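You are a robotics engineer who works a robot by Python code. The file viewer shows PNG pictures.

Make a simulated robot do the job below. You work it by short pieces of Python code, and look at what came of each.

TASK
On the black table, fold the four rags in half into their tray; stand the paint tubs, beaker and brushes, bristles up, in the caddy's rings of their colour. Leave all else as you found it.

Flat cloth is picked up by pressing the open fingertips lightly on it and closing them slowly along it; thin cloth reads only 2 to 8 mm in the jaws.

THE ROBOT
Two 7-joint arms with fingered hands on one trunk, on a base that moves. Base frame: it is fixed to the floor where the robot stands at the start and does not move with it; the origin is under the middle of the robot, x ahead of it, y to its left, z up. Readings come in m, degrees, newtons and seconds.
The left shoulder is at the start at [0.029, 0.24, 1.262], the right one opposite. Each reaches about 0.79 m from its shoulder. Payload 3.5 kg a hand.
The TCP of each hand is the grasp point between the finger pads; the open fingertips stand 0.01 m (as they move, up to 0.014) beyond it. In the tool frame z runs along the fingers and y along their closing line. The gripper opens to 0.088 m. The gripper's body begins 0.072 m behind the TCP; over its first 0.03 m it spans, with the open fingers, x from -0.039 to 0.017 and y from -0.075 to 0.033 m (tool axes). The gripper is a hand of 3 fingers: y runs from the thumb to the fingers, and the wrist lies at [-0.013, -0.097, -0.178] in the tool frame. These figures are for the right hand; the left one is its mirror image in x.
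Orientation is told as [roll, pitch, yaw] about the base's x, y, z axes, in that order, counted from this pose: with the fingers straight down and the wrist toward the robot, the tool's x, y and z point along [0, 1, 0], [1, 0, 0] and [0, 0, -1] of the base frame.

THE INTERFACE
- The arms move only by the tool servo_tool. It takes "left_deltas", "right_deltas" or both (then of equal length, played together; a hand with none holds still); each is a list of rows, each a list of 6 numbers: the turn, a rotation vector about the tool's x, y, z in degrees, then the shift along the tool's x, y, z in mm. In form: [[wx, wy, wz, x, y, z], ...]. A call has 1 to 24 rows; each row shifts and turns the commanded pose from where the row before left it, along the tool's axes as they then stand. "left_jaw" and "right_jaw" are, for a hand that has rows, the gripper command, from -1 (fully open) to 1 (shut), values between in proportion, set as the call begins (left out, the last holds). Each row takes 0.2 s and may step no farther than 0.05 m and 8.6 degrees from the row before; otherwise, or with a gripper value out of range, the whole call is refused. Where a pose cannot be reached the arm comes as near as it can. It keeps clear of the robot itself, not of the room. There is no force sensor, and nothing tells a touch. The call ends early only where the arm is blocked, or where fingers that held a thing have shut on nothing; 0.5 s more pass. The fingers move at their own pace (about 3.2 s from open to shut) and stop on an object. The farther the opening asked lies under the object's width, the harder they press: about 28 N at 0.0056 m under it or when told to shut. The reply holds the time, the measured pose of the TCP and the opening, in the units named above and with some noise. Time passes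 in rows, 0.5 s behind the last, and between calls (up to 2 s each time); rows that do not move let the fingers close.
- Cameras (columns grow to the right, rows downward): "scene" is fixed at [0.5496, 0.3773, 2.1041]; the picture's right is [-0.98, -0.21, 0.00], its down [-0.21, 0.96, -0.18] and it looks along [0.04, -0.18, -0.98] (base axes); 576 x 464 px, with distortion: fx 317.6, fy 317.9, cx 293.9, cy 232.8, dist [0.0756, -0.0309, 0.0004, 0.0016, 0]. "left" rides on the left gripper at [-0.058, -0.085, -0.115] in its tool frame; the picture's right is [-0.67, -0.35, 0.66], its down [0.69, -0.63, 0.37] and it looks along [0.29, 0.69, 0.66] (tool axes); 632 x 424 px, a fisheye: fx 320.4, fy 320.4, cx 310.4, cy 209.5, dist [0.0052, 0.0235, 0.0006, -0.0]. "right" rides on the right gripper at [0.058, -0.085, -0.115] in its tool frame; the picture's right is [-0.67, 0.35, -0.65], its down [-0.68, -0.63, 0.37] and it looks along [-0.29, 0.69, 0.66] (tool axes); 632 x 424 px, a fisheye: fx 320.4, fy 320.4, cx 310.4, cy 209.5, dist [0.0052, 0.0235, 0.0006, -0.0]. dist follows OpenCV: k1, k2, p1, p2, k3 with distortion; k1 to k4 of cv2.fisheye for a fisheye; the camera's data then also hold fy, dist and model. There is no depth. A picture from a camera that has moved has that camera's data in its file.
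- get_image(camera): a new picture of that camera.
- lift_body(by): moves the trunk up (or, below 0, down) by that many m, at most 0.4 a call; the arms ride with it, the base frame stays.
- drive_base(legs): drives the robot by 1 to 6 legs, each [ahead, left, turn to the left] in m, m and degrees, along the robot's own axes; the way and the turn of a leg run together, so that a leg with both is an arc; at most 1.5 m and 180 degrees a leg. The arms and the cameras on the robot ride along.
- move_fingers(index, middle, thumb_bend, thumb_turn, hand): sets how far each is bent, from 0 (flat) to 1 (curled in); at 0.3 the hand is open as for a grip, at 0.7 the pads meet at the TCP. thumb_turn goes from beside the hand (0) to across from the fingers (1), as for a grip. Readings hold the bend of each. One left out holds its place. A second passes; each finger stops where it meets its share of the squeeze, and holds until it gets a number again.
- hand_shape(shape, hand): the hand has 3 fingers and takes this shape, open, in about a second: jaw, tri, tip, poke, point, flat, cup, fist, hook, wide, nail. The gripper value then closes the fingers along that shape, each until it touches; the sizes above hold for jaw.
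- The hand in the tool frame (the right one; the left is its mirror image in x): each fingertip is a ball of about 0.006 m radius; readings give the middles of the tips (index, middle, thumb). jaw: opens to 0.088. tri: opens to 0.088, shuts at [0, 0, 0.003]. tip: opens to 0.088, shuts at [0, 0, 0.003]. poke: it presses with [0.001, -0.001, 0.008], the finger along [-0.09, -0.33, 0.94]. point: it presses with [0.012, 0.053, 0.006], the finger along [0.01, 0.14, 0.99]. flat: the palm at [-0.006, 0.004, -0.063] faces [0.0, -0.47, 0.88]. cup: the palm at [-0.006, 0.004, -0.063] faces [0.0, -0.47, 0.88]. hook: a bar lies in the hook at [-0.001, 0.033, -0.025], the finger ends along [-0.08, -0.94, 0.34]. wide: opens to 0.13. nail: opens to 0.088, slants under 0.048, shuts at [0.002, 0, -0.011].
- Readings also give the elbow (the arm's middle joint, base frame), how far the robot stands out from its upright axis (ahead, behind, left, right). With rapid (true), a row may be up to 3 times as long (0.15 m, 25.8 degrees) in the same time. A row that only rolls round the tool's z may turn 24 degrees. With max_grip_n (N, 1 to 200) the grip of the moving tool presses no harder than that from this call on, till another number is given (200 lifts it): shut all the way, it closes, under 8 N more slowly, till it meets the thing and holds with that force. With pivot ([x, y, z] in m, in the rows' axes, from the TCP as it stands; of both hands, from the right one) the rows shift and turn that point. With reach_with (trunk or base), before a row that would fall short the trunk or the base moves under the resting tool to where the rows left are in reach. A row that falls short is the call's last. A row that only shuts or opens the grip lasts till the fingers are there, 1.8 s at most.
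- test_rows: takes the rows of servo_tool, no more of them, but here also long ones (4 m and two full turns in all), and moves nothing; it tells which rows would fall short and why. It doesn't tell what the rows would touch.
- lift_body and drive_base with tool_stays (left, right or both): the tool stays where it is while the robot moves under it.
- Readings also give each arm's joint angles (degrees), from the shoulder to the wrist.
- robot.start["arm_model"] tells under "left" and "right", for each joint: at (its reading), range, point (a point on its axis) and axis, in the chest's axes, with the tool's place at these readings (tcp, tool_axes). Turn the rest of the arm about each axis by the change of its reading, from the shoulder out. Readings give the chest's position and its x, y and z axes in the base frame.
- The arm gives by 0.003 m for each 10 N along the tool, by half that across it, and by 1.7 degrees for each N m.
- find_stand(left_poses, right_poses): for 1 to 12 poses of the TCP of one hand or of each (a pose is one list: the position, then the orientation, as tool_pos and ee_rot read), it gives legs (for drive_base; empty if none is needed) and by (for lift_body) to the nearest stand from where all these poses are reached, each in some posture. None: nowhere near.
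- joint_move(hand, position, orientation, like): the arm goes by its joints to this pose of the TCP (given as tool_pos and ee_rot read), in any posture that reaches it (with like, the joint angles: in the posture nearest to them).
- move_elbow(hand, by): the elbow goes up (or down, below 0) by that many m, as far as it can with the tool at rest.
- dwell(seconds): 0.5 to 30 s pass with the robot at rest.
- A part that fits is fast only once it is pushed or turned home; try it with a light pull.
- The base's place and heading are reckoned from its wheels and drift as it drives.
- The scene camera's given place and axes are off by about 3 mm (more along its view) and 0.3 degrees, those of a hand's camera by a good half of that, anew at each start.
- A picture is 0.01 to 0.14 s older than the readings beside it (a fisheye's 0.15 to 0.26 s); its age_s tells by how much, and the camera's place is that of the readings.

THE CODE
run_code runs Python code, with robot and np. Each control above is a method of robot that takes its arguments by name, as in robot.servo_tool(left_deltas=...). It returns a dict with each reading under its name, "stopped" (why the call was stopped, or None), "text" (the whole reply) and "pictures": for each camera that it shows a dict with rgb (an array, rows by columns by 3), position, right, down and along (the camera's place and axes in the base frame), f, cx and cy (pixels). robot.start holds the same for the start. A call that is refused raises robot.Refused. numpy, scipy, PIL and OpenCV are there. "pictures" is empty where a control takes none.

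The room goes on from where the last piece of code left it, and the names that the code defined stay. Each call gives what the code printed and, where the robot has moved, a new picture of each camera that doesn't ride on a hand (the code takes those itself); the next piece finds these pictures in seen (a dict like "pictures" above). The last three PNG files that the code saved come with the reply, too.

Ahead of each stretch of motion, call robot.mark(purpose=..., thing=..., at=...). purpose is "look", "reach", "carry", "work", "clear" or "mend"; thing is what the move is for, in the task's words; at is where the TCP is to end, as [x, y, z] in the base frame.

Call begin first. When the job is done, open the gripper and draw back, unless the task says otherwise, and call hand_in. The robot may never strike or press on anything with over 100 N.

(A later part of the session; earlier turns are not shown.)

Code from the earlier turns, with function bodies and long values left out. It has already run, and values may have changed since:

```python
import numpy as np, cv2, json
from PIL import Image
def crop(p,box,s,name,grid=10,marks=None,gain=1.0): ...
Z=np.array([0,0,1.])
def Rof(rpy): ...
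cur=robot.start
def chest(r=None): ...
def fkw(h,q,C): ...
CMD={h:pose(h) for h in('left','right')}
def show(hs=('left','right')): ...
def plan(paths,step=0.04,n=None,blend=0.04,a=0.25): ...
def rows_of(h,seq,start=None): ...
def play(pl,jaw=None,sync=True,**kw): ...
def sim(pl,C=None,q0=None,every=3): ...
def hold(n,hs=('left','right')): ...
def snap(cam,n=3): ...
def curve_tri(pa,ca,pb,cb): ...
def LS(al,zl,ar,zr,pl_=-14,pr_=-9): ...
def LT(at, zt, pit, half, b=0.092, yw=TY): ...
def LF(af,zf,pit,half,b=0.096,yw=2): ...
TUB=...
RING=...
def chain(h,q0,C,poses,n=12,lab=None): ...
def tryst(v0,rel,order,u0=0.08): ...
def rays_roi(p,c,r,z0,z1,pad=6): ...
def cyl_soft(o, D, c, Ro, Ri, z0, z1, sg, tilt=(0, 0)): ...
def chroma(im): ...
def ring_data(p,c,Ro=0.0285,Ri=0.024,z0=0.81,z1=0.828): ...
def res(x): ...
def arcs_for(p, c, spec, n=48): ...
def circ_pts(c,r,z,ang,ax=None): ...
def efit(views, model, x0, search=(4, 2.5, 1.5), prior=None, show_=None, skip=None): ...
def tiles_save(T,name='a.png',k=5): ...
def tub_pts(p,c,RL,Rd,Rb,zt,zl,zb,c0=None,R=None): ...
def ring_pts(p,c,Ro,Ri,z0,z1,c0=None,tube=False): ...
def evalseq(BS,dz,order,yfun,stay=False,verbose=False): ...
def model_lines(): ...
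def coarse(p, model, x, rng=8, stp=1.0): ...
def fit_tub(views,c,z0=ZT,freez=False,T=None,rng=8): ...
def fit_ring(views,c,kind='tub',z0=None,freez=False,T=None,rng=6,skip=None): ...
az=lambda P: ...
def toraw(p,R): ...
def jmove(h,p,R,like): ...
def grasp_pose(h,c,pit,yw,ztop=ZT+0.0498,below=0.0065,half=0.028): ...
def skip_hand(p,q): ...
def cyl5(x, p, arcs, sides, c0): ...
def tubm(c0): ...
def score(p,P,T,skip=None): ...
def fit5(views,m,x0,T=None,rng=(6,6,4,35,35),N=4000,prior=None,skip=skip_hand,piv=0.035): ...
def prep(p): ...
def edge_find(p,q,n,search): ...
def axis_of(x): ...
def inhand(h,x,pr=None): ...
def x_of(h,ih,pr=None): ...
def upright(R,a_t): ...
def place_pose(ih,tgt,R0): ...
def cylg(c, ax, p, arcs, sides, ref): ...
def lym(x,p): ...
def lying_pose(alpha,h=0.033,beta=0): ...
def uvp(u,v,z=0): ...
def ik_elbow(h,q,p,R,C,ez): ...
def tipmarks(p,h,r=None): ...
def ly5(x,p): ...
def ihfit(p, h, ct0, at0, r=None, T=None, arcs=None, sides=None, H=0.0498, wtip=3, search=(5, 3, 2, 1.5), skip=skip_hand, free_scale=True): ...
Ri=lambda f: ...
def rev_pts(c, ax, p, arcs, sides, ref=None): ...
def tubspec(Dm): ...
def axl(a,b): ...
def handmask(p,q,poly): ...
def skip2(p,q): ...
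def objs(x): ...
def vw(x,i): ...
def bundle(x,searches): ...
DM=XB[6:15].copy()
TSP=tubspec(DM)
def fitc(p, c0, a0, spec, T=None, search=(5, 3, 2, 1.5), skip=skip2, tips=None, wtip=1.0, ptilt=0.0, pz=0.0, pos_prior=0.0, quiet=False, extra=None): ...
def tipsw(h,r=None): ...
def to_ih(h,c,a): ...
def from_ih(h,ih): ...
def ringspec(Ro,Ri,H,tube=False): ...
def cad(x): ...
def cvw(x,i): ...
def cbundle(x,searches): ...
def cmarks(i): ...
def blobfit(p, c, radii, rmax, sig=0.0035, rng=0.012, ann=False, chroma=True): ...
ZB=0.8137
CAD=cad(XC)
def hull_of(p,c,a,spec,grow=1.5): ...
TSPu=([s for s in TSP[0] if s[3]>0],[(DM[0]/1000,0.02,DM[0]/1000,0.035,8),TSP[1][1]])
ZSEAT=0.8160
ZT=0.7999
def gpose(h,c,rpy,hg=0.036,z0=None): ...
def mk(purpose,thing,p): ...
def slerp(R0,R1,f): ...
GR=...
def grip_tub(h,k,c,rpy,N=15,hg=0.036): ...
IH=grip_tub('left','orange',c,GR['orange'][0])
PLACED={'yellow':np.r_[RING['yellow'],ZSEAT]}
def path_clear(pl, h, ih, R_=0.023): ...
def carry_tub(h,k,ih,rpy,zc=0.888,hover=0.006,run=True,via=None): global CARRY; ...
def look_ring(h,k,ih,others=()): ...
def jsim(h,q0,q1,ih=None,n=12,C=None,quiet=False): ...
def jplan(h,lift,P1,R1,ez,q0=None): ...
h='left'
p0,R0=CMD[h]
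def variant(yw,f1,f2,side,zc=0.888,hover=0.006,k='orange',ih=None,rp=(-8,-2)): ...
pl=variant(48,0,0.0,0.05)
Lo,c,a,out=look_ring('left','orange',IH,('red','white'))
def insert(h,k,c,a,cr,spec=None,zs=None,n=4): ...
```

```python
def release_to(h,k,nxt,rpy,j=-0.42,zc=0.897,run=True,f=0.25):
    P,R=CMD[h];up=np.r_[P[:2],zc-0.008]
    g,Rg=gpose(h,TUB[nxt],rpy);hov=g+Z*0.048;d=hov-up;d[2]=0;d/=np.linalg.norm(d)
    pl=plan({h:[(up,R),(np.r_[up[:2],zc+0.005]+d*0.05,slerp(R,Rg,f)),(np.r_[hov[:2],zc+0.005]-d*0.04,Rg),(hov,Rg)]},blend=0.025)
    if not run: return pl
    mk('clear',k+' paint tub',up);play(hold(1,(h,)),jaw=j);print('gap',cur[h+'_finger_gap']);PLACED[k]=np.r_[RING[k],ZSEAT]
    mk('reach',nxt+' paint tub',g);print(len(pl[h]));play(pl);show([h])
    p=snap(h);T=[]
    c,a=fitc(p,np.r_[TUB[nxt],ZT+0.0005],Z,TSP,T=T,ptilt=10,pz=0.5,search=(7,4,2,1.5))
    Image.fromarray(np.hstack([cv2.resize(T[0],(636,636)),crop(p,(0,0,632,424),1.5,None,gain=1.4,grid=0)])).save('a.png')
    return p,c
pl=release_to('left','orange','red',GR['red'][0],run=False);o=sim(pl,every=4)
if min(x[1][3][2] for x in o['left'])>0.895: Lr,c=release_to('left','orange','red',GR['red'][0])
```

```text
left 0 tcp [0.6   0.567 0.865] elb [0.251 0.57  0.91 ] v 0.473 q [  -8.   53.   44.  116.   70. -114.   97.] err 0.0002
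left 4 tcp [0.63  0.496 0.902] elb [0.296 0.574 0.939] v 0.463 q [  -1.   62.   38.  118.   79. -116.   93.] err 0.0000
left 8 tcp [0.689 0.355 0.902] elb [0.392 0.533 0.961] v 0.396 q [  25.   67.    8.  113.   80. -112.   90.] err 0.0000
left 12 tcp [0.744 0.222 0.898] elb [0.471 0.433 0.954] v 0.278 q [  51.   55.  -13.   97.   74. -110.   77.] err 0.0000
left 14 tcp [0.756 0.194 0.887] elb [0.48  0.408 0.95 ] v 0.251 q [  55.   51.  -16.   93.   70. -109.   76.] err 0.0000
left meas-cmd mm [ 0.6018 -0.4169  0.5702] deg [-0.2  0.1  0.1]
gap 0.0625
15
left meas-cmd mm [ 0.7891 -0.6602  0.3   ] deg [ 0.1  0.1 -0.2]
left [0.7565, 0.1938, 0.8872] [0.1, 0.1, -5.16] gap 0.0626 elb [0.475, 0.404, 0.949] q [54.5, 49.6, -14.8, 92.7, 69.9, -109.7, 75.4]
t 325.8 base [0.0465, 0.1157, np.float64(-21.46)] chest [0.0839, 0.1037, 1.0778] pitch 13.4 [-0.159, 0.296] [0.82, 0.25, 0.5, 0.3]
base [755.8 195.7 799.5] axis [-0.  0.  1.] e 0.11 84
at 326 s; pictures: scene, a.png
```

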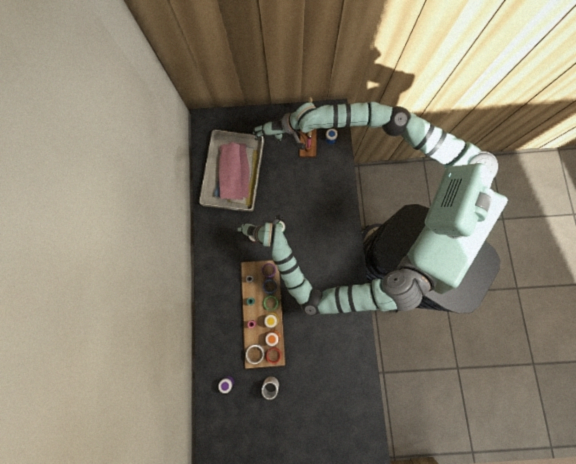

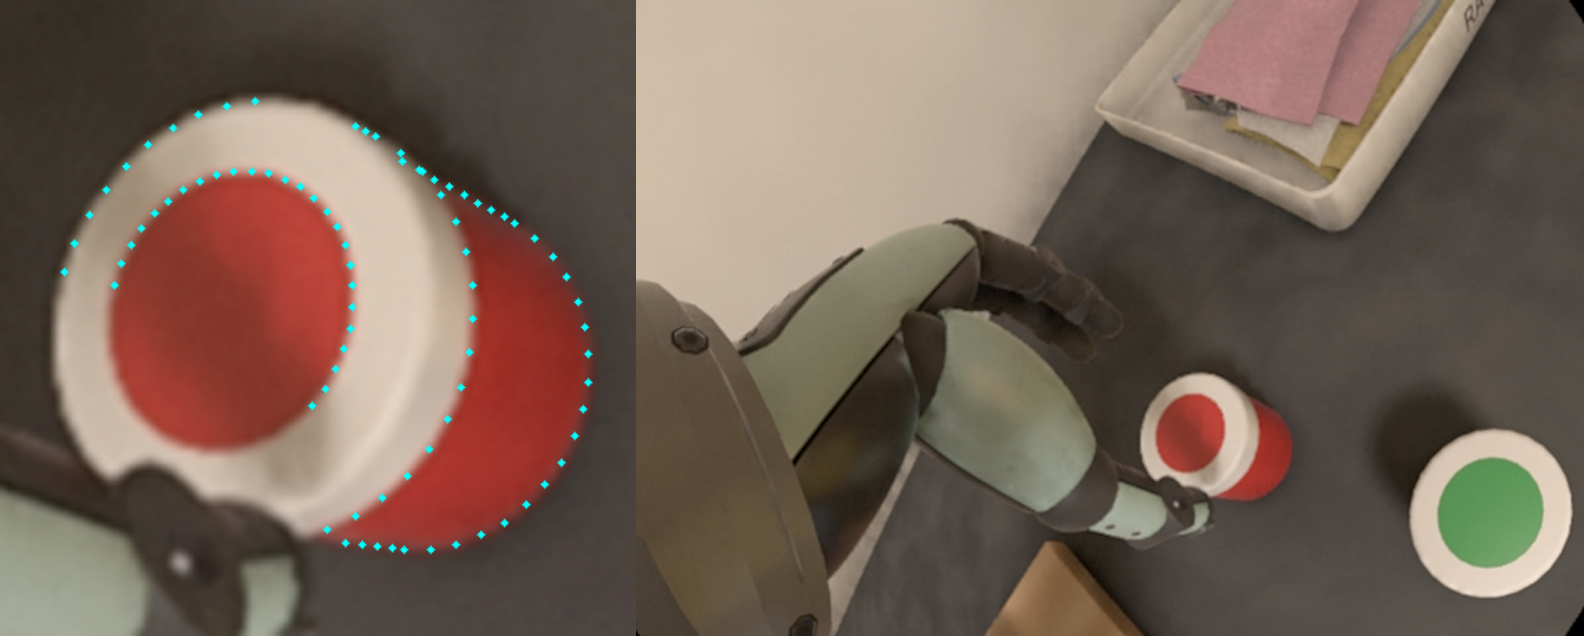

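```python
cg,_=fitc(Lr,np.r_[TUB['green'],ZT],Z,([(DM[3]/1000,DM[5]/1000,0.002,1,'far',178),(DM[7]/1000,DM[5]/1000,0,1,'near',178)],[]),ptilt=10,pz=0.5,search=(9,4,2,1.5));TUB['green']=cg[:2]
IH=grip_tub('left','red',c,GR['red'][0]);print(IH)
CARRY='red';h='left'
for yw,f1,f2,side in ((35,0.2,0.55,0),(40,0.05,0.25,0.03),(45,0,0.1,0.04)):
    pl=variant(yw,f1,f2,side,k='red',rp=(0,0));cl=path_clear(pl,h,IH);pl[h].append((pl[h][-1][0]-Z*0.02,pl[h][-1][1]));o=sim(pl,every=0);print(yw,f1,f2,side,len(pl[h]),cl,o[h][-1][0].round(0),o[h][-1][1][3].round(3),min(x[1][3][2] for x in o[h]))
```

```text
base [666.8 140.4 798.8] axis [ 0. -0.  1.] e 0.15 88 
left meas-cmd mm [ 1.2264 -0.1883  0.4   ] deg [ 0.   0.1 -0.2]
left meas-cmd mm [ 0.8264 -0.0883  0.3   ] deg [ 0.   0.1 -0.1]
left [0.757, 0.1946, 0.8392] [-0.0, 0.1, -5.06] gap 0.0345 elb [0.463, 0.407, 0.928] q [50.1, 47.9, -16.3, 91.3, 63.1, -101.5, 72.2]
t 328.9 base [0.0465, 0.1157, np.float64(-21.46)] chest [0.0837, 0.1039, 1.0778] pitch 13.4 [-0.159, 0.296] [0.82, 0.25, 0.5, 0.3]
[[-0.0053, 0.0216, 0.0038], [0.0101, 0.0219, 0.0045], [-0.0003, -0.0271, 0.0032]]
base [755.4 196.5 801.7] axis [ 0.003 -0.005  1.   ] e 0.21 61 ('radial', array([24.2, 25. , 25.6]), 'along', array([33.8, 33. , 34.3]))
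(array([ 0.0018, -0.0017,  0.0375]), array([-0.005 ,  0.0022, -1.    ]))
35 0.2 0.55 0 19 0.0132 [  -7.   49.   53.  107.   70. -109.   64.] [0.244 0.56  0.896] 0.8955992920393674
40 0.05 0.25 0.03 19 0.0132 [ -10.   52.   50.  107.   70. -108.   73.] [0.239 0.572 0.912] 0.9122140169196629
45 0 0.1 0.04 20 0.0137 [ -12.   54.   48.  107.   70. -109.   81.] [0.24  0.578 0.923] 0.9227278356046512
at 329 s; pictures: scene, a.png
```

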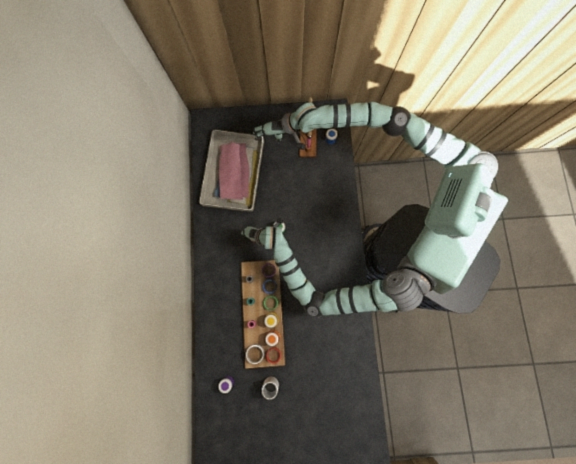

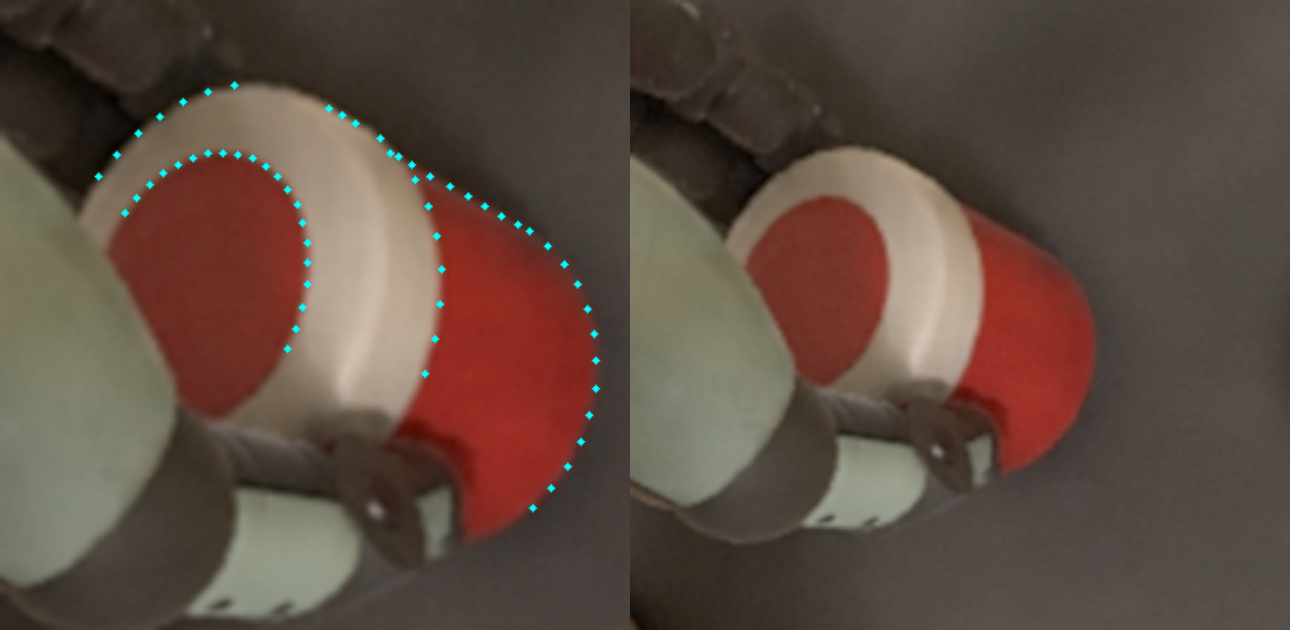

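```python
pl=variant(40,0.05,0.25,0.03,k='red',rp=(0,0))
mk('carry','red paint tub',pl['left'][-1][0]-Z*0.02);play(pl);show(['left'])
Lo2,c,a,out=look_ring('left','red',IH,('white',))
```

```text
left meas-cmd mm [ 0.5921  0.4116 -0.852 ] deg [ 0.1 -0.1 -0.2]
left [0.5846, 0.629, 0.8724] [-0.3, -0.3, 39.84] gap 0.0341 elb [0.242, 0.573, 0.919] q [-9.3, 53.8, 52.3, 107.1, 73.3, -112.0, 74.3]
t 332.8 base [0.0465, 0.1157, np.float64(-21.46)] chest [0.0833, 0.1051, 1.0767] pitch 13.4 [-0.159, 0.296] [0.82, 0.25, 0.73, 0.3]
base [582.4 629.  834.6] axis [-0.003 -0.002  1.   ] e 0.19 62 ('radial', array([24.4, 25.2, 25.8]), 'along', array([34.1, 33.3, 35.2]))
in hand shift [-0.1 -0.2  0.3]
base [581.8 627.5 813.4] axis [-0. -0.  1.] e 0.14 42 
red ring-model [ 0.  -1.3 -0.2]
base [652.4 637.9 811.9] axis [0. 0. 1.] e 0.18 86 
white ring-model [-0.2 -0.8 -1.7]
ring - tub [ -0.6  -1.5 -21.2]
at 333 s; pictures: scene, b.png, a.png
```

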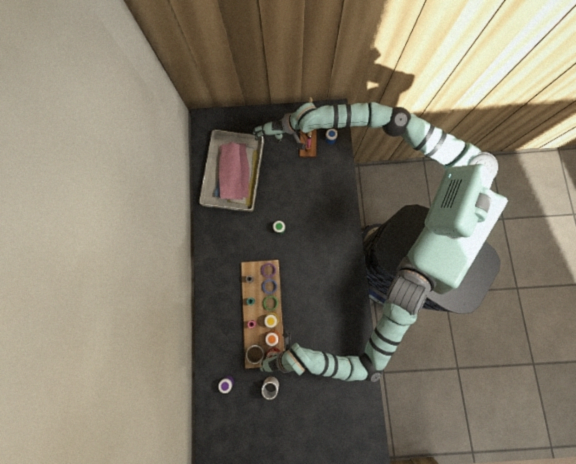

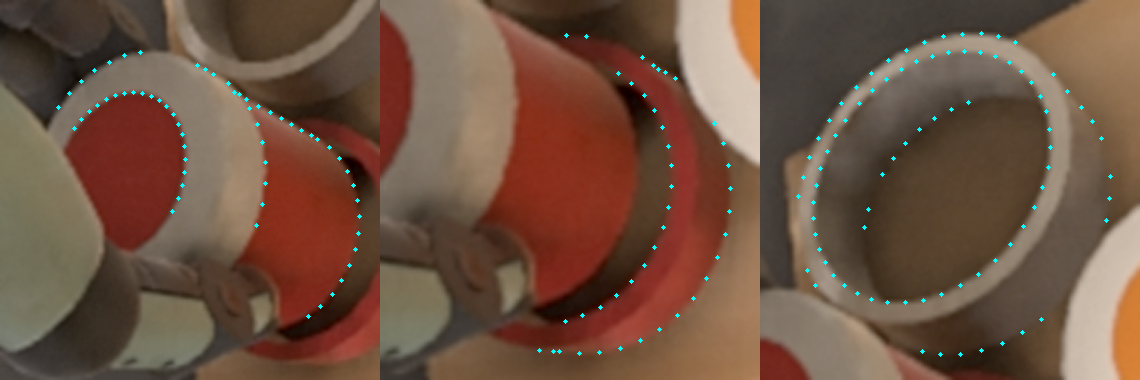

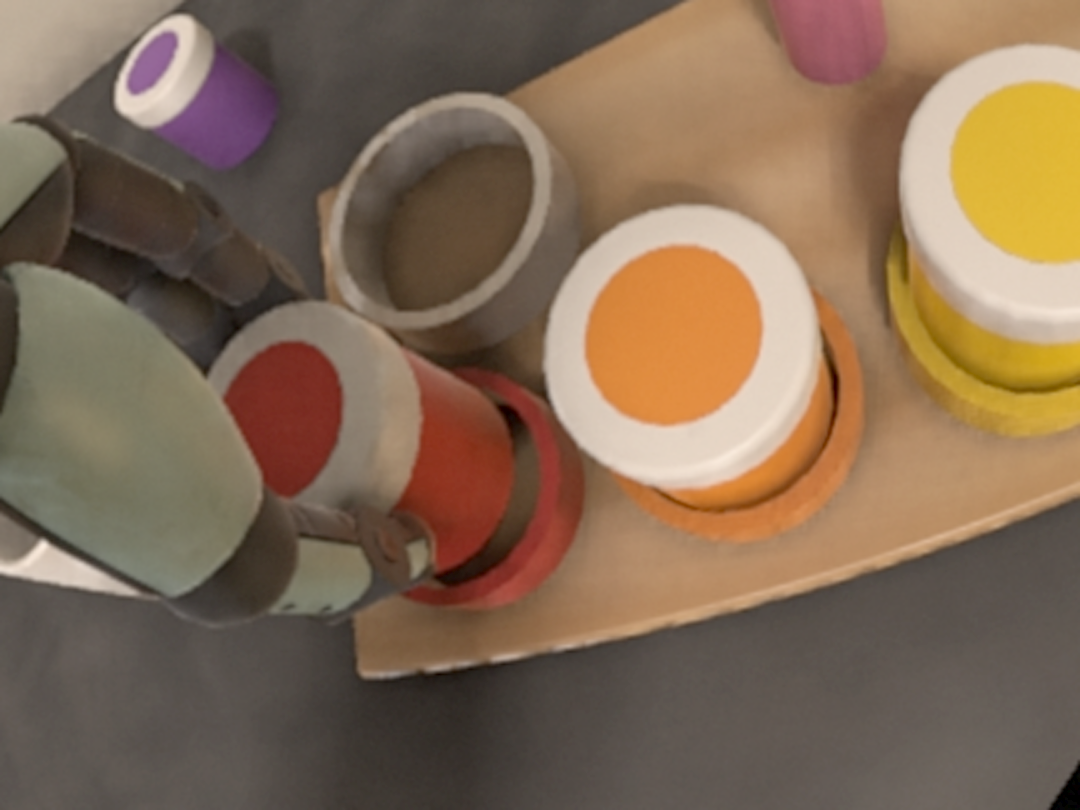

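```python
ZSEAT=0.8163
c2,a2=insert('left','red',c,a,c+(out['red']-c)*0.85)
cp,_=fitc(Lo2,np.r_[TUB['purple'],ZT],Z,TSP,ptilt=10,pz=0.5,search=(4,2,1.5))
```

```text
left meas-cmd mm [ 0.4874 -0.1938  0.437 ] deg [ 0.1 -0.1 -0.2]
left [0.584, 0.6271, 0.8551] [-0.3, -0.3, 39.84] gap 0.034 elb [0.238, 0.569, 0.91] q [-9.3, 51.8, 50.7, 107.1, 70.2, -109.2, 73.0]
t 334.0 base [0.0465, 0.1157, np.float64(-21.46)] chest [0.083, 0.1048, 1.0767] pitch 13.4 [-0.159, 0.296] [0.82, 0.25, 0.72, 0.3]
base [581.3 626.2 817.4] axis [0.007 0.012 1.   ] e 0.14 48 ('radial', array([24.7, 25.7, 25.4]), 'along', array([34.4, 33.7, 34.7]))
in hand shift [-0.4 -0.9 -0.1]
base [732.7 761.4 797.1] axis [-0. -0.  1.] e 0.18 117
at 334 s; pictures: scene, a.png
```

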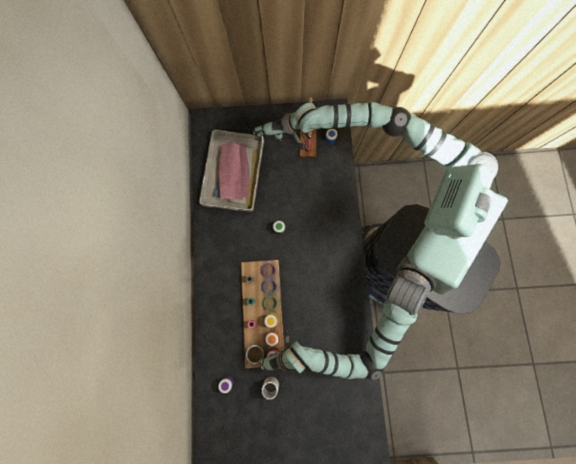

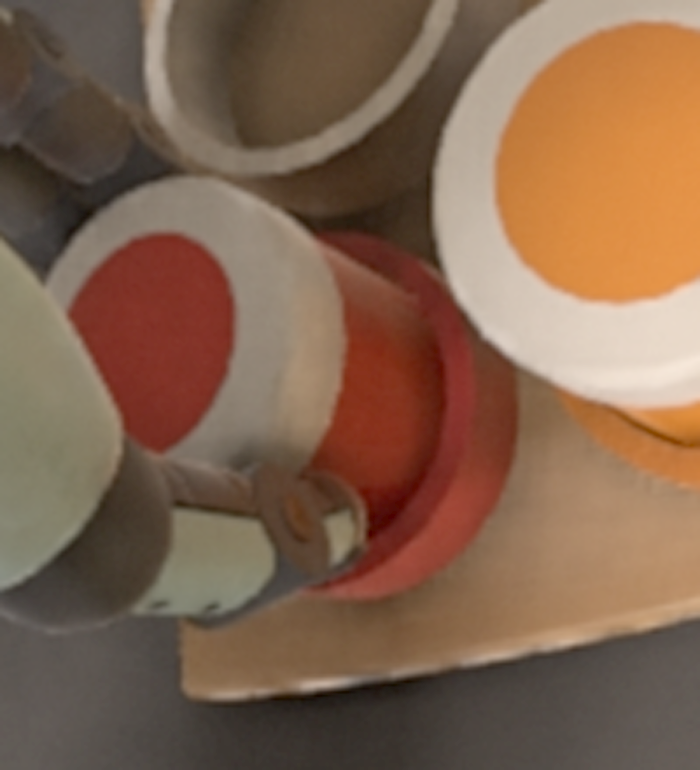

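```python
TUB['purple']=np.array([0.7318,0.7608])
pl=release_to('left','red','purple',GR['purple'][0],run=False);o=sim(pl,every=2)
g,Rg=gpose('left',TUB['purple'],GR['purple'][0]);chain('left',o['left'][-1][0],chest(),[(g,Rg)])
tr=robot.test_rows(left_deltas=rows_of('left',pl['left']+[(g+Z*0.025,Rg),(g,Rg)]))['text'];print(tr[:300])
if 'every row is in reach' in tr: Lp,c=release_to('left','red','purple',GR['purple'][0])
```

```text
left 0 tcp [0.584 0.627 0.869] elb [0.244 0.575 0.916] v 0.479 q [  -9.   53.   52.  108.   73. -112.   75.] err 0.0000
left 2 tcp [0.619 0.659 0.9  ] elb [0.281 0.579 0.939] v 0.473 q [  -4.   60.   52.   96.   73. -110.   72.] err 0.0000
left 4 tcp [0.672 0.707 0.902] elb [0.328 0.572 0.96 ] v 0.452 q [  7.  66.  47.  75.  65. -97.  65.] err 0.0000
left 6 tcp [0.722 0.752 0.892] elb [0.384 0.553 0.999] v 0.418 q [ 24.  73.  36.  46.  58. -80.  52.] err 0.0000
left 7 tcp [0.732 0.761 0.887] elb [0.402 0.544 1.013] v 0.404 q [ 31.  75.  31.  37.  56. -75.  46.] err 0.0001
0 err 0.0000 [ 30.  71.  30.  34.  54. -67.  43.] sw 0.579 elb [0.402 0.539 0.995] minz 0.995
every row is in reach
left fingertips at the last pose, as now bent (base frame): [[0.752, 0.765, 0.836], [0.741, 0.774, 0.834], [0.717, 0.729, 0.835]]
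left meas-cmd mm [ 0.7874 -0.1938  0.237 ] deg [ 0.1 -0.1 -0.3]
gap 0.0638
8
left meas-cmd mm [ 0.294  -0.2222 -1.0436] deg [-0.   0.3 -0.1]
left [0.7327, 0.7606, 0.886] [-9.8, -1.8, 51.94] gap 0.064 elb [0.4, 0.541, 1.017] q [31.6, 74.8, 31.1, 35.5, 56.2, -74.6, 45.1]
t 338.0 base [0.0465, 0.1157, np.float64(-21.46)] chest [0.0837, 0.1052, 1.0775] pitch 13.4 [-0.159, 0.296] [0.82, 0.25, 0.91, 0.3]
base [730.3 758.8 799.8] axis [ 0. -0.  1.] e 0.13 74
at 338 s; pictures: scene, a.png
```

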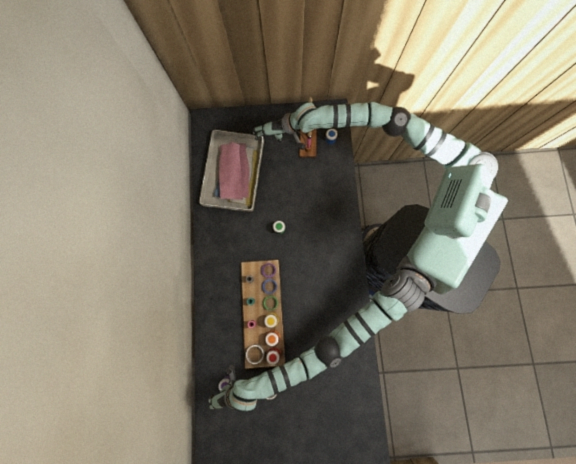

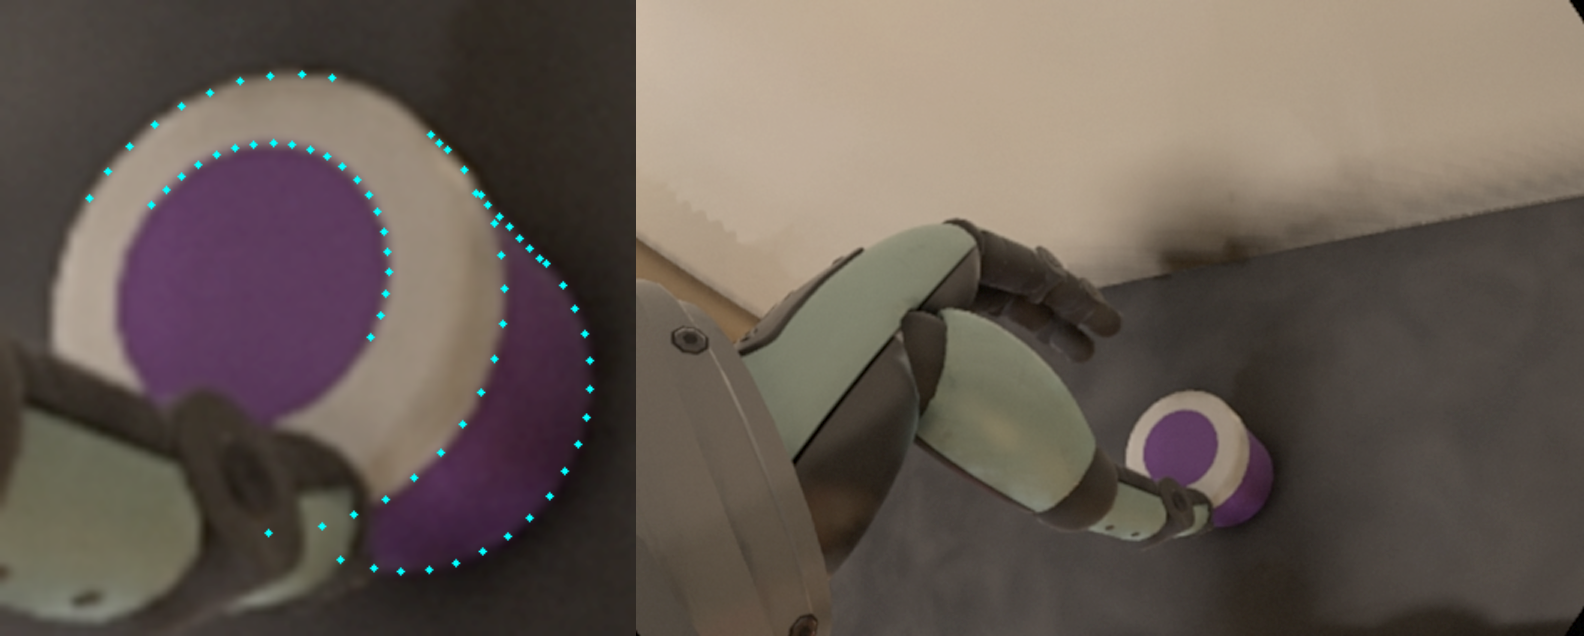

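```python
IH=grip_tub('left','purple',c,GR['purple'][0]);print(IH)
CARRY='purple';h='left'
for yw,f1,f2,side in ((10,0.2,0.55,0),(10,0.05,0.3,0),(10,0.3,0.8,0),(20,0.2,0.55,0)):
    pl=variant(yw,f1,f2,side,k='purple',rp=(-10,-2),zc=0.882);cl=path_clear(pl,h,IH);pl[h].append((pl[h][-1][0]-Z*0.02,pl[h][-1][1]));o=sim(pl,every=0);print(yw,f1,f2,side,len(pl[h]),cl,o[h][-1][0].round(0),o[h][-1][1][3].round(3),min(x[1][3][2] for x in o[h]))
```

```text
left meas-cmd mm [ 0.3052 -0.583  -0.6436] deg [-0.1  0.3 -0.1]
left meas-cmd mm [ 0.4052 -0.783  -0.2436] deg [-0.   0.3 -0.1]
left [0.7313, 0.758, 0.8388] [-9.8, -1.8, 51.94] gap 0.0354 elb [0.396, 0.538, 0.995] q [29.0, 71.0, 30.7, 35.0, 54.4, -68.4, 43.9]
t 341.3 base [0.0465, 0.1157, np.float64(-21.46)] chest [0.0835, 0.1051, 1.0775] pitch 13.4 [-0.159, 0.296] [0.82, 0.25, 0.9, 0.3]
[[-0.0048, 0.0217, 0.0024], [0.0106, 0.0216, 0.0042], [0.0002, -0.0283, 0.0028]]
base [729.2 756.3 802.3] axis [0.01  0.006 1.   ] e 0.18 61 ('radial', array([24.7, 25.8, 25.9]), 'along', array([35.9, 31.5, 32.6]))
(array([ 0.0068, -0.0038,  0.0358]), array([-0.1743,  0.0421, -0.9838]))
10 0.2 0.55 0 18 0.031 [  20.   54.    9.  117.   68. -105.   86.] [0.366 0.511 0.898] 0.8975079708205487
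10 0.05 0.3 0 18 0.031 [  20.   51.   11.  118.   68. -108.   85.] [0.365 0.501 0.886] 0.8860569729198372
10 0.3 0.8 0 18 0.031 [  19.   56.    8.  117.   68. -104.   87.] [0.367 0.517 0.905] 0.9052368164417625
20 0.2 0.55 0 18 0.031 [  22.   55.    5.  119.   67. -113.  102.] [0.375 0.508 0.902] 0.9017097693771695
at 341 s; pictures: scene, a.png
```

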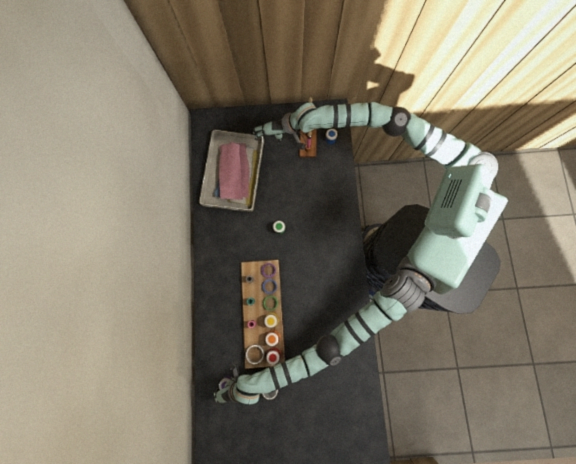

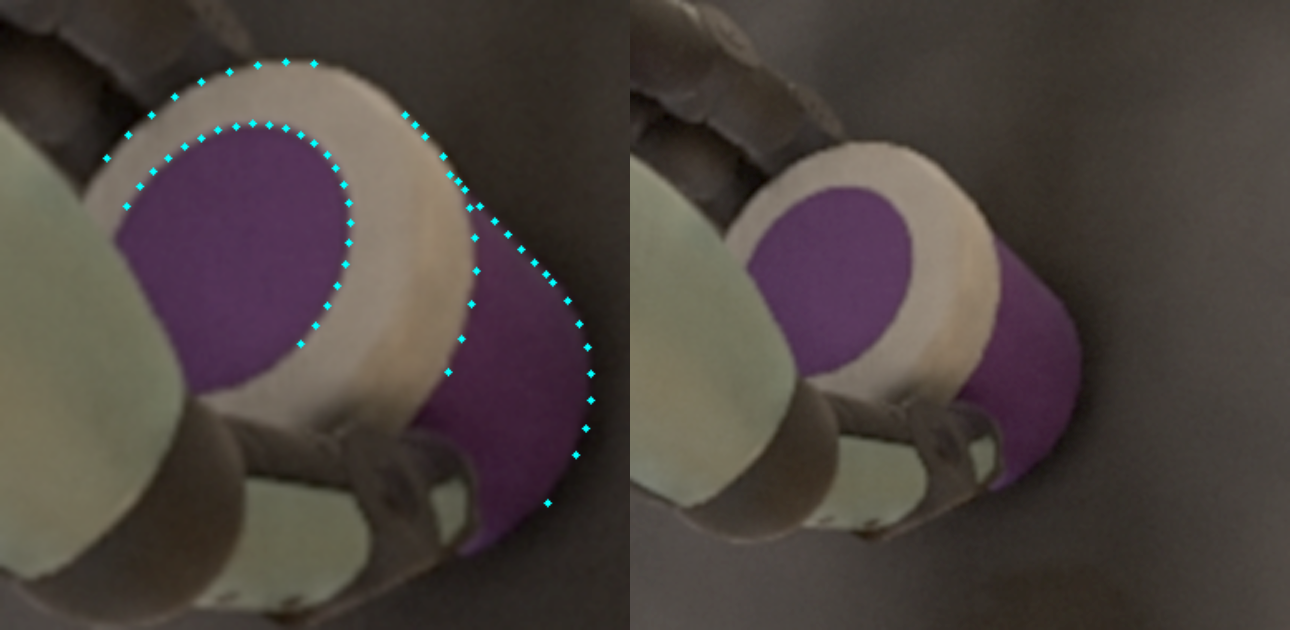

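```python
pl=variant(10,0.35,0.9,0,k='purple',rp=(-10,-2),zc=0.88);o=sim(pl,every=6)
mk('carry','purple paint tub',pl['left'][-1][0]-Z*0.02);play(pl);show(['left'])
Lo3,c,a,out=look_ring('left','purple',IH,())
```

```text
left 0 tcp [0.731 0.757 0.849] elb [0.395 0.544 0.992] v 0.405 q [ 27.  71.  32.  39.  55. -71.  46.] err 0.0000
left 6 tcp [0.712 0.615 0.917] elb [0.349 0.559 0.955] v 0.434 q [ 13.  65.  42.  80.  76. -97.  51.] err 0.0000
left 12 tcp [0.681 0.378 0.917] elb [0.366 0.543 0.942] v 0.413 q [  17.   64.   21.  114.   82. -107.   83.] err 0.0000
left 16 tcp [0.674 0.318 0.872] elb [0.375 0.522 0.919] v 0.391 q [  21.   59.    9.  118.   73. -106.   90.] err 0.0002
left meas-cmd mm [ 0.5289 -0.3155  0.0614] deg [-0.2 -0.   0.2]
left [0.6742, 0.3178, 0.8723] [-10.2, -2.4, 10.24] gap 0.035 elb [0.37, 0.52, 0.921] q [20.6, 59.1, 9.5, 118.0, 72.7, -105.9, 89.5]
t 345.7 base [0.0465, 0.1157, np.float64(-21.46)] chest [0.0835, 0.1044, 1.0774] pitch 13.4 [-0.159, 0.296] [0.82, 0.25, 0.57, 0.3]
base [672.6 318.6 834.7] axis [-0.015  0.006  1.   ] e 0.18 60 ('radial', array([24.6, 25.7, 25.8]), 'along', array([36.6, 32.8, 34.1]))
in hand shift [0.9 0.8 1. ]
base [672.  320.8 813.6] axis [ 0. -0.  1.] e 0.13 39 
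purple ring-model [0.6 2.6 0. ]
ring - tub [ -0.7   2.2 -21.1]
at 346 s; pictures: scene, b.png, a.png
```

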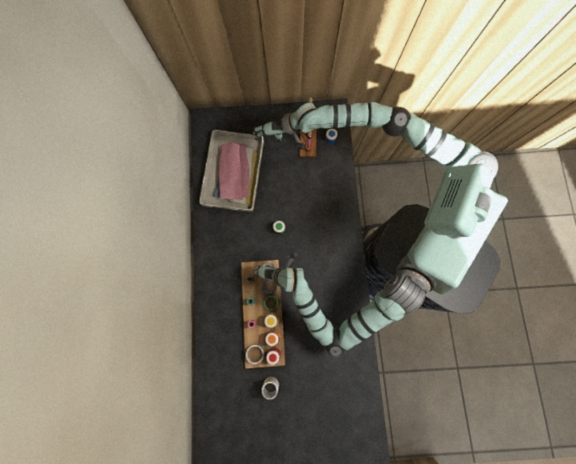

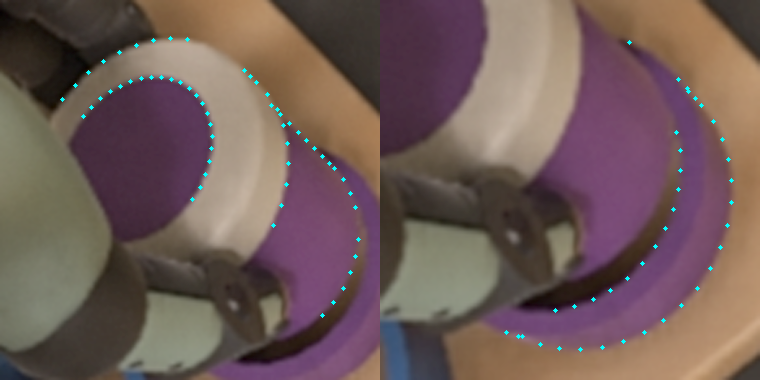

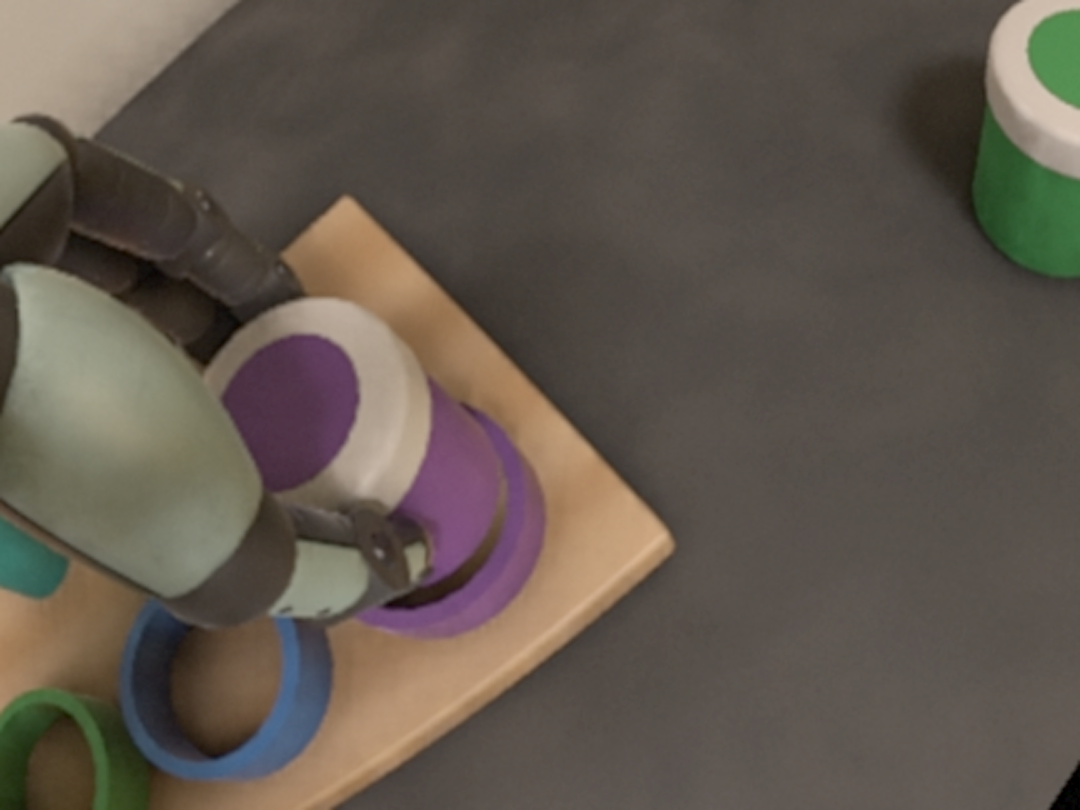

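```python
cb,_=fitc(Lo3,CAD['blue'][0],Z,CAD['blue'][1],search=(4,2.5,1.5,1.5),ptilt=10,pz=0.3);print((cb-CAD['blue'][0])*1000)
RING['purple']=out['purple'][:2];RING['red']=np.array([0.5818,0.6275])
c2,a2=insert('left','purple',c,a,out['purple'])
```

```text
base [653.8 382.7 814.8] axis [0. 0. 1.] e 0.14 62 
[0.3115 2.3961 1.1579]
left meas-cmd mm [ 0.1898 -0.6258  1.2461] deg [-0.3 -0.   0.2]
left [0.6732, 0.3197, 0.8548] [-10.3, -2.4, 10.24] gap 0.0351 elb [0.362, 0.52, 0.912] q [18.7, 57.3, 9.1, 117.4, 69.3, -102.8, 87.3]
t 346.9 base [0.0465, 0.1157, np.float64(-21.46)] chest [0.0828, 0.1038, 1.0775] pitch 13.4 [-0.159, 0.296] [0.82, 0.25, 0.57, 0.3]
base [671.5 319.4 816.9] axis [-0.012  0.031  0.999] e 0.19 49 ('radial', array([24.5, 25.8, 25.5]), 'along', array([37. , 33.5, 34.2]))
in hand shift [-0.9 -0.3  0.4]
at 347 s; pictures: scene, a.png
```

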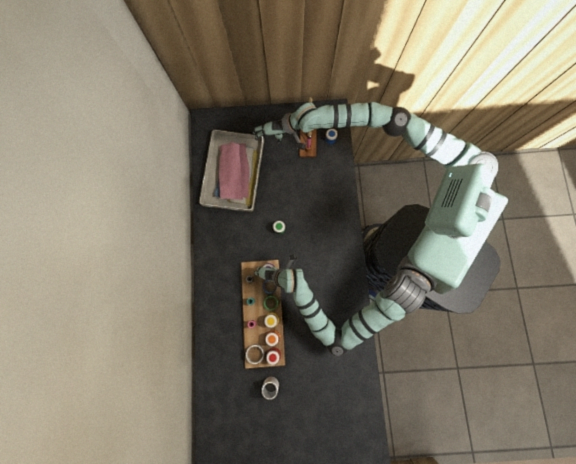

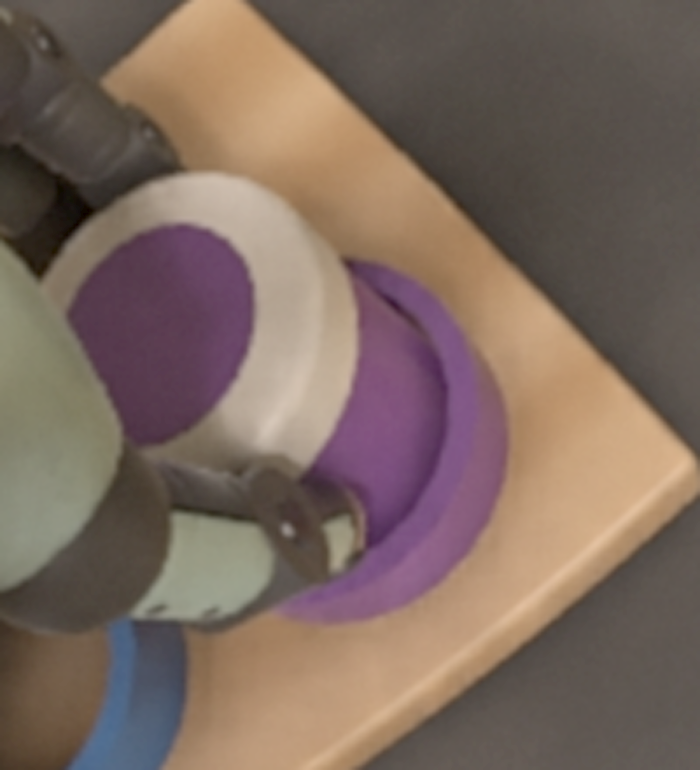

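```python
GR['green']=([0,0,-12],[0,0,20])
pl=release_to('left','purple','green',GR['green'][0],run=False);o=sim(pl,every=2)
g,Rg=gpose('left',TUB['green'],GR['green'][0]);qg=chain('left',o['left'][-1][0],chest(),[(g,Rg)])
if fkw('left',qg,chest())[2][3][2]>0.895: Lg,c=release_to('left','purple','green',GR['green'][0])
```

```text
left 0 tcp [0.673 0.32  0.871] elb [0.371 0.522 0.919] v 0.392 q [  20.   59.    9.  118.   72. -105.   89.] err 0.0000
left 2 tcp [0.671 0.262 0.901] elb [0.417 0.498 0.942] v 0.355 q [  33.   61.   -1.  119.   79. -114.   94.] err 0.0000
left 4 tcp [0.669 0.192 0.902] elb [0.456 0.45  0.947] v 0.298 q [  46.   56.  -13.  115.   81. -118.   89.] err 0.0000
left 6 tcp [0.667 0.139 0.887] elb [0.473 0.408 0.937] v 0.253 q [  52.   50.  -21.  112.   77. -120.   91.] err 0.0000
0 err 0.0000 [  47.   47.  -23.  110.   68. -112.   86.] sw 0.383 elb [0.456 0.412 0.913] minz 0.913
left meas-cmd mm [0.5898 0.0742 0.2461] deg [-0.2 -0.   0.2]
gap 0.0643
7
left meas-cmd mm [ 1.3906 -0.2487  1.2   ] deg [ 0.2  0.1 -0.1]
left [0.6685, 0.1391, 0.8881] [0.2, 0.1, -12.06] gap 0.0643 elb [0.469, 0.406, 0.938] q [52.4, 49.3, -20.2, 111.6, 77.6, -121.0, 91.1]
t 349.9 base [0.0465, 0.1157, np.float64(-21.46)] chest [0.0838, 0.1037, 1.0772] pitch 13.5 [-0.159, 0.296] [0.82, 0.25, 0.5, 0.3]
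base [667.7 141.1 799.9] axis [0. 0. 1.] e 0.11 84
at 350 s; pictures: scene, a.png
```

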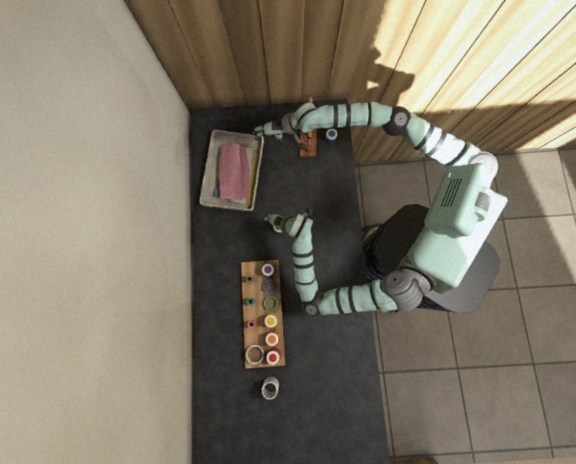

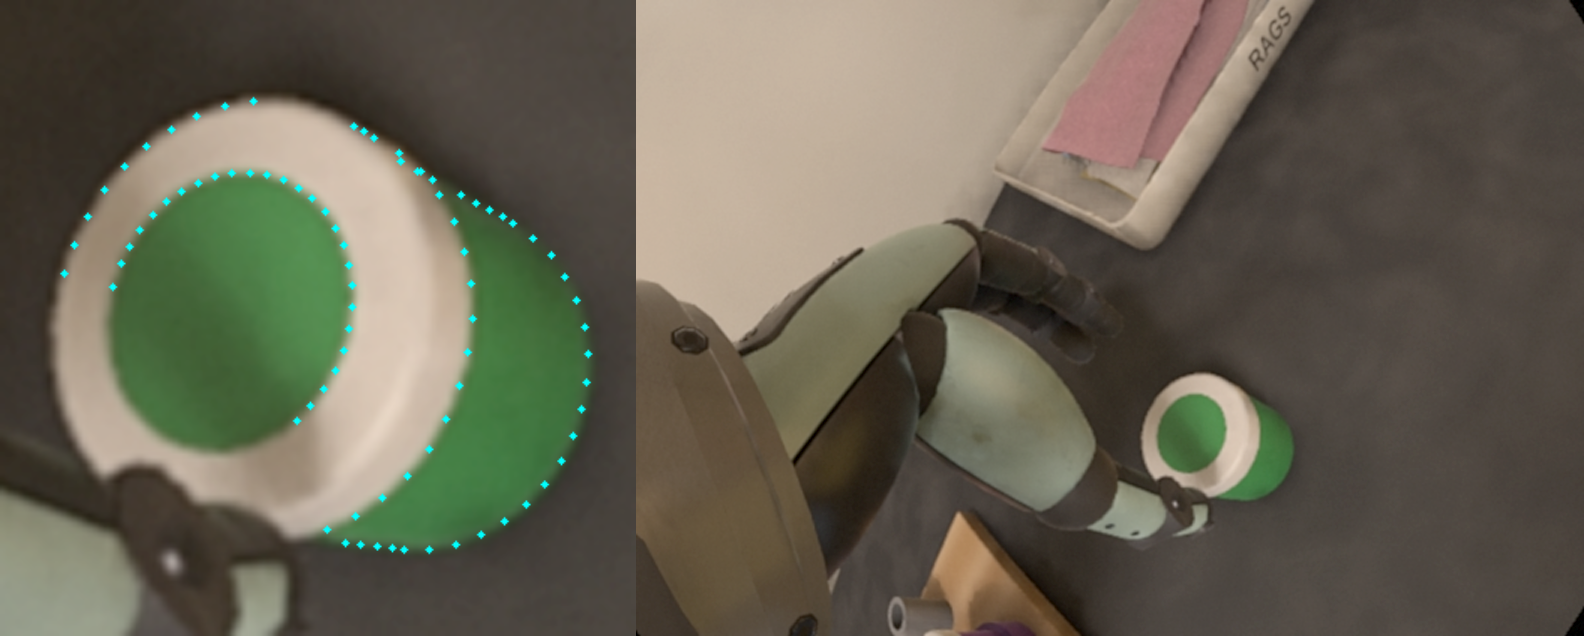

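```python
IH=grip_tub('left','green',c,GR['green'][0]);print(IH)
CARRY='green';h='left';RING['green']=CAD['green'][0][:2]+[0.0004,0.0009]
for yw,f1,f2,side in ((20,0.2,0.55,0),(25,0.05,0.3,0),(25,0.0,0.1,0),(15,0.05,0.3,0)):
    pl=variant(yw,f1,f2,side,k='green',rp=(0,0),zc=0.888);cl=path_clear(pl,h,IH);pl[h].append((pl[h][-1][0]-Z*0.02,pl[h][-1][1]));o=sim(pl,every=0);print(yw,f1,f2,side,len(pl[h]),cl,o[h][-1][0].round(0),o[h][-1][1][3].round(3),min(x[1][3][2] for x in o[h]))
```

```text
left meas-cmd mm [0.6313 0.4882 0.1   ] deg [ 0.1  0.1 -0.1]
left meas-cmd mm [0.6313 0.3882 0.2   ] deg [ 0.1  0.1 -0.1]
left [0.6686, 0.1404, 0.8391] [0.1, 0.1, -12.06] gap 0.036 elb [0.452, 0.411, 0.914] q [46.8, 47.4, -21.8, 110.4, 68.0, -112.3, 86.0]
t 353.1 base [0.0465, 0.1157, np.float64(-21.46)] chest [0.0839, 0.1036, 1.0771] pitch 13.5 [-0.159, 0.296] [0.82, 0.25, 0.5, 0.3]
[[-0.0041, 0.0233, 0.0027], [0.0098, 0.0209, 0.0034], [0.0002, -0.0277, 0.0017]]
base [666.9 141.4 801.4] axis [ 0.005 -0.002  1.   ] e 0.19 63 ('radial', array([25.4, 24.4, 26. ]), 'along', array([35.1, 34.4, 36. ]))
(array([ 0.0005, -0.0018,  0.0377]), array([ 0.0011,  0.003 , -1.    ]))
20 0.2 0.55 0 14 0.0177 [   4.   59.   25.  118.   73. -112.   86.] [0.314 0.556 0.92 ] 0.9157996873368077
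25 0.05 0.3 0 14 0.0177 [   4.   62.   22.  118.   74. -114.   94.] [0.318 0.561 0.932] 0.9158363165066908
25 0.0 0.1 0 15 0.0177 [   4.   62.   22.  118.   74. -114.   94.] [0.318 0.562 0.933] 0.9157758709601934
15 0.05 0.3 0 14 0.0177 [   4.   57.   27.  118.   74. -110.   78.] [0.31  0.554 0.913] 0.912635485113904
at 353 s; pictures: scene, a.png
```

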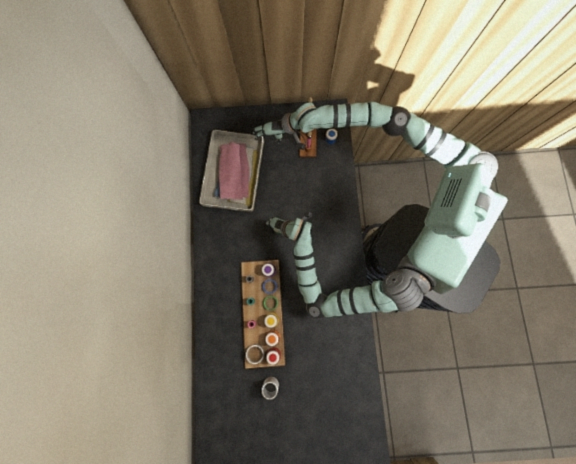

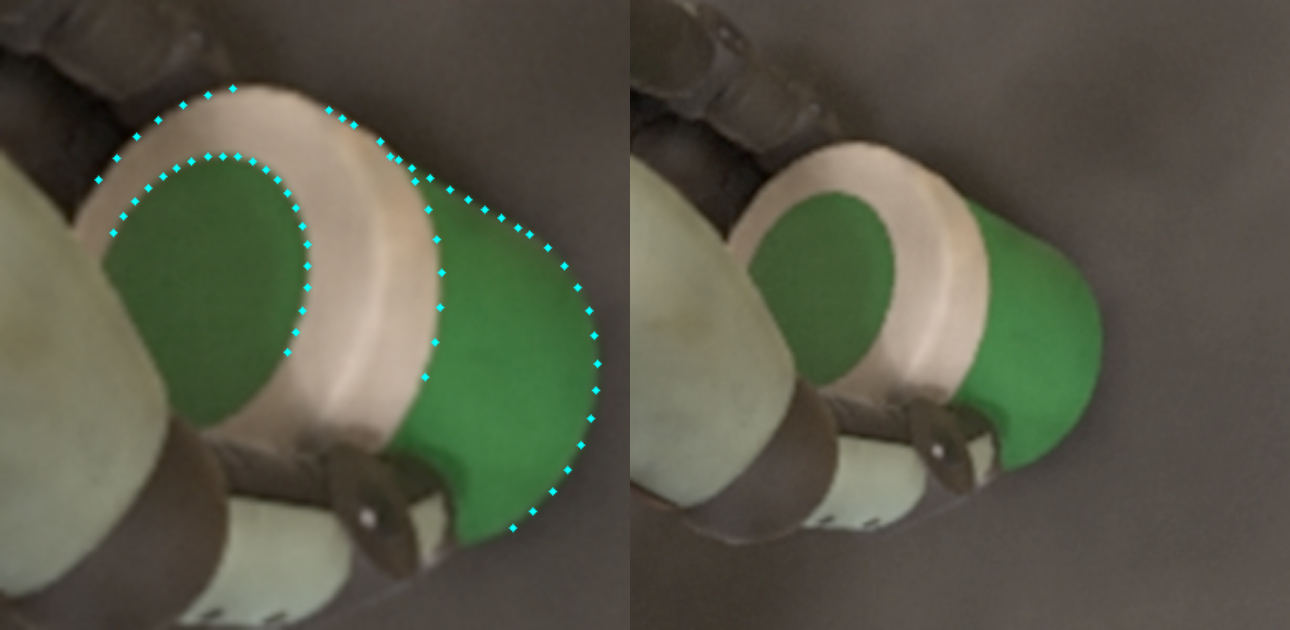

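```python
pl=variant(22,0.15,0.5,0,k='green',rp=(0,0),zc=0.888)
mk('carry','green paint tub',pl['left'][-1][0]-Z*0.02);play(pl);show(['left'])
Lo4,c,a,out=look_ring('left','green',IH,('blue',))
```

```text
STOPPED stopped in row 13 (left hand): the held thing left the tool; the commanded pose is now the measured one
t: 355.9
left_tool_pos: [0.635, 0.435, 0.8823]
left_ee_rot: [0.0, 0.1, 21.2]
left_finger_gap: 0.0137
left_shape: jaw
left_bend: [0.68, 0.66, 0.64, 1.0]
left_fingertips: [[-0.0052, 0.0099, 0.0023], [0.0088, 0.0109, 0.0014], [-0.0004, -0.0094, 0.0012]]
left_joint angles: [5.7, 63.6, 26.2, 118.4, 80.3, -117.8, 91.7]
left_elbow: [0.32, 0.558, 0.943]
right_tool_pos: [0.7569, -0.1535, 1.0004]
right_ee_rot: [-0.2, -16.8, 7.5]
right_finger_gap: 0.0656
right_shape: jaw
right_bend: [0.4, 0.4, 0.41, 0.99]
right_fingertips: [[0.005, 0.0384, 0.0046], [-0.0093, 0.039, 0.0043], [-0.0003, -0.0403, 0.0023]]
ri
left [0.6378, 0.4436, 0.8823] [-0.0, 0.1, 21.94] gap 0.0137 elb [0.321, 0.562, 0.943] q [5.7, 63.6, 26.2, 118.4, 80.3, -117.8, 91.7]
t 355.9 base [0.0465, 0.1157, np.float64(-21.46)] chest [0.0835, 0.1048, 1.0773] pitch 13.4 [-0.159, 0.295] [0.82, 0.25, 0.59, 0.3]
base [637.6 444.5 840.8] axis [0.015 0.049 0.999] e 0.21 19 ('radial', array([11.4, 11.3, 11.3]), 'along', array([39.2, 40.7, 39.9]))
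in hand shift [0.4 2.1 3.8]
base [635.6 443.2 813.4] axis [-0. -0.  1.] e 0.14 45 
green ring-model [ 0.1  0.7 -0.2]
base [653.4 381.  813.9] axis [-0. -0.  1.] e 0.13 100 
blue ring-model [0.  0.7 0.2]
ring - tub [ -2.1  -1.3 -27.3]
at 356 s; pictures: scene, b.png, a.png
```

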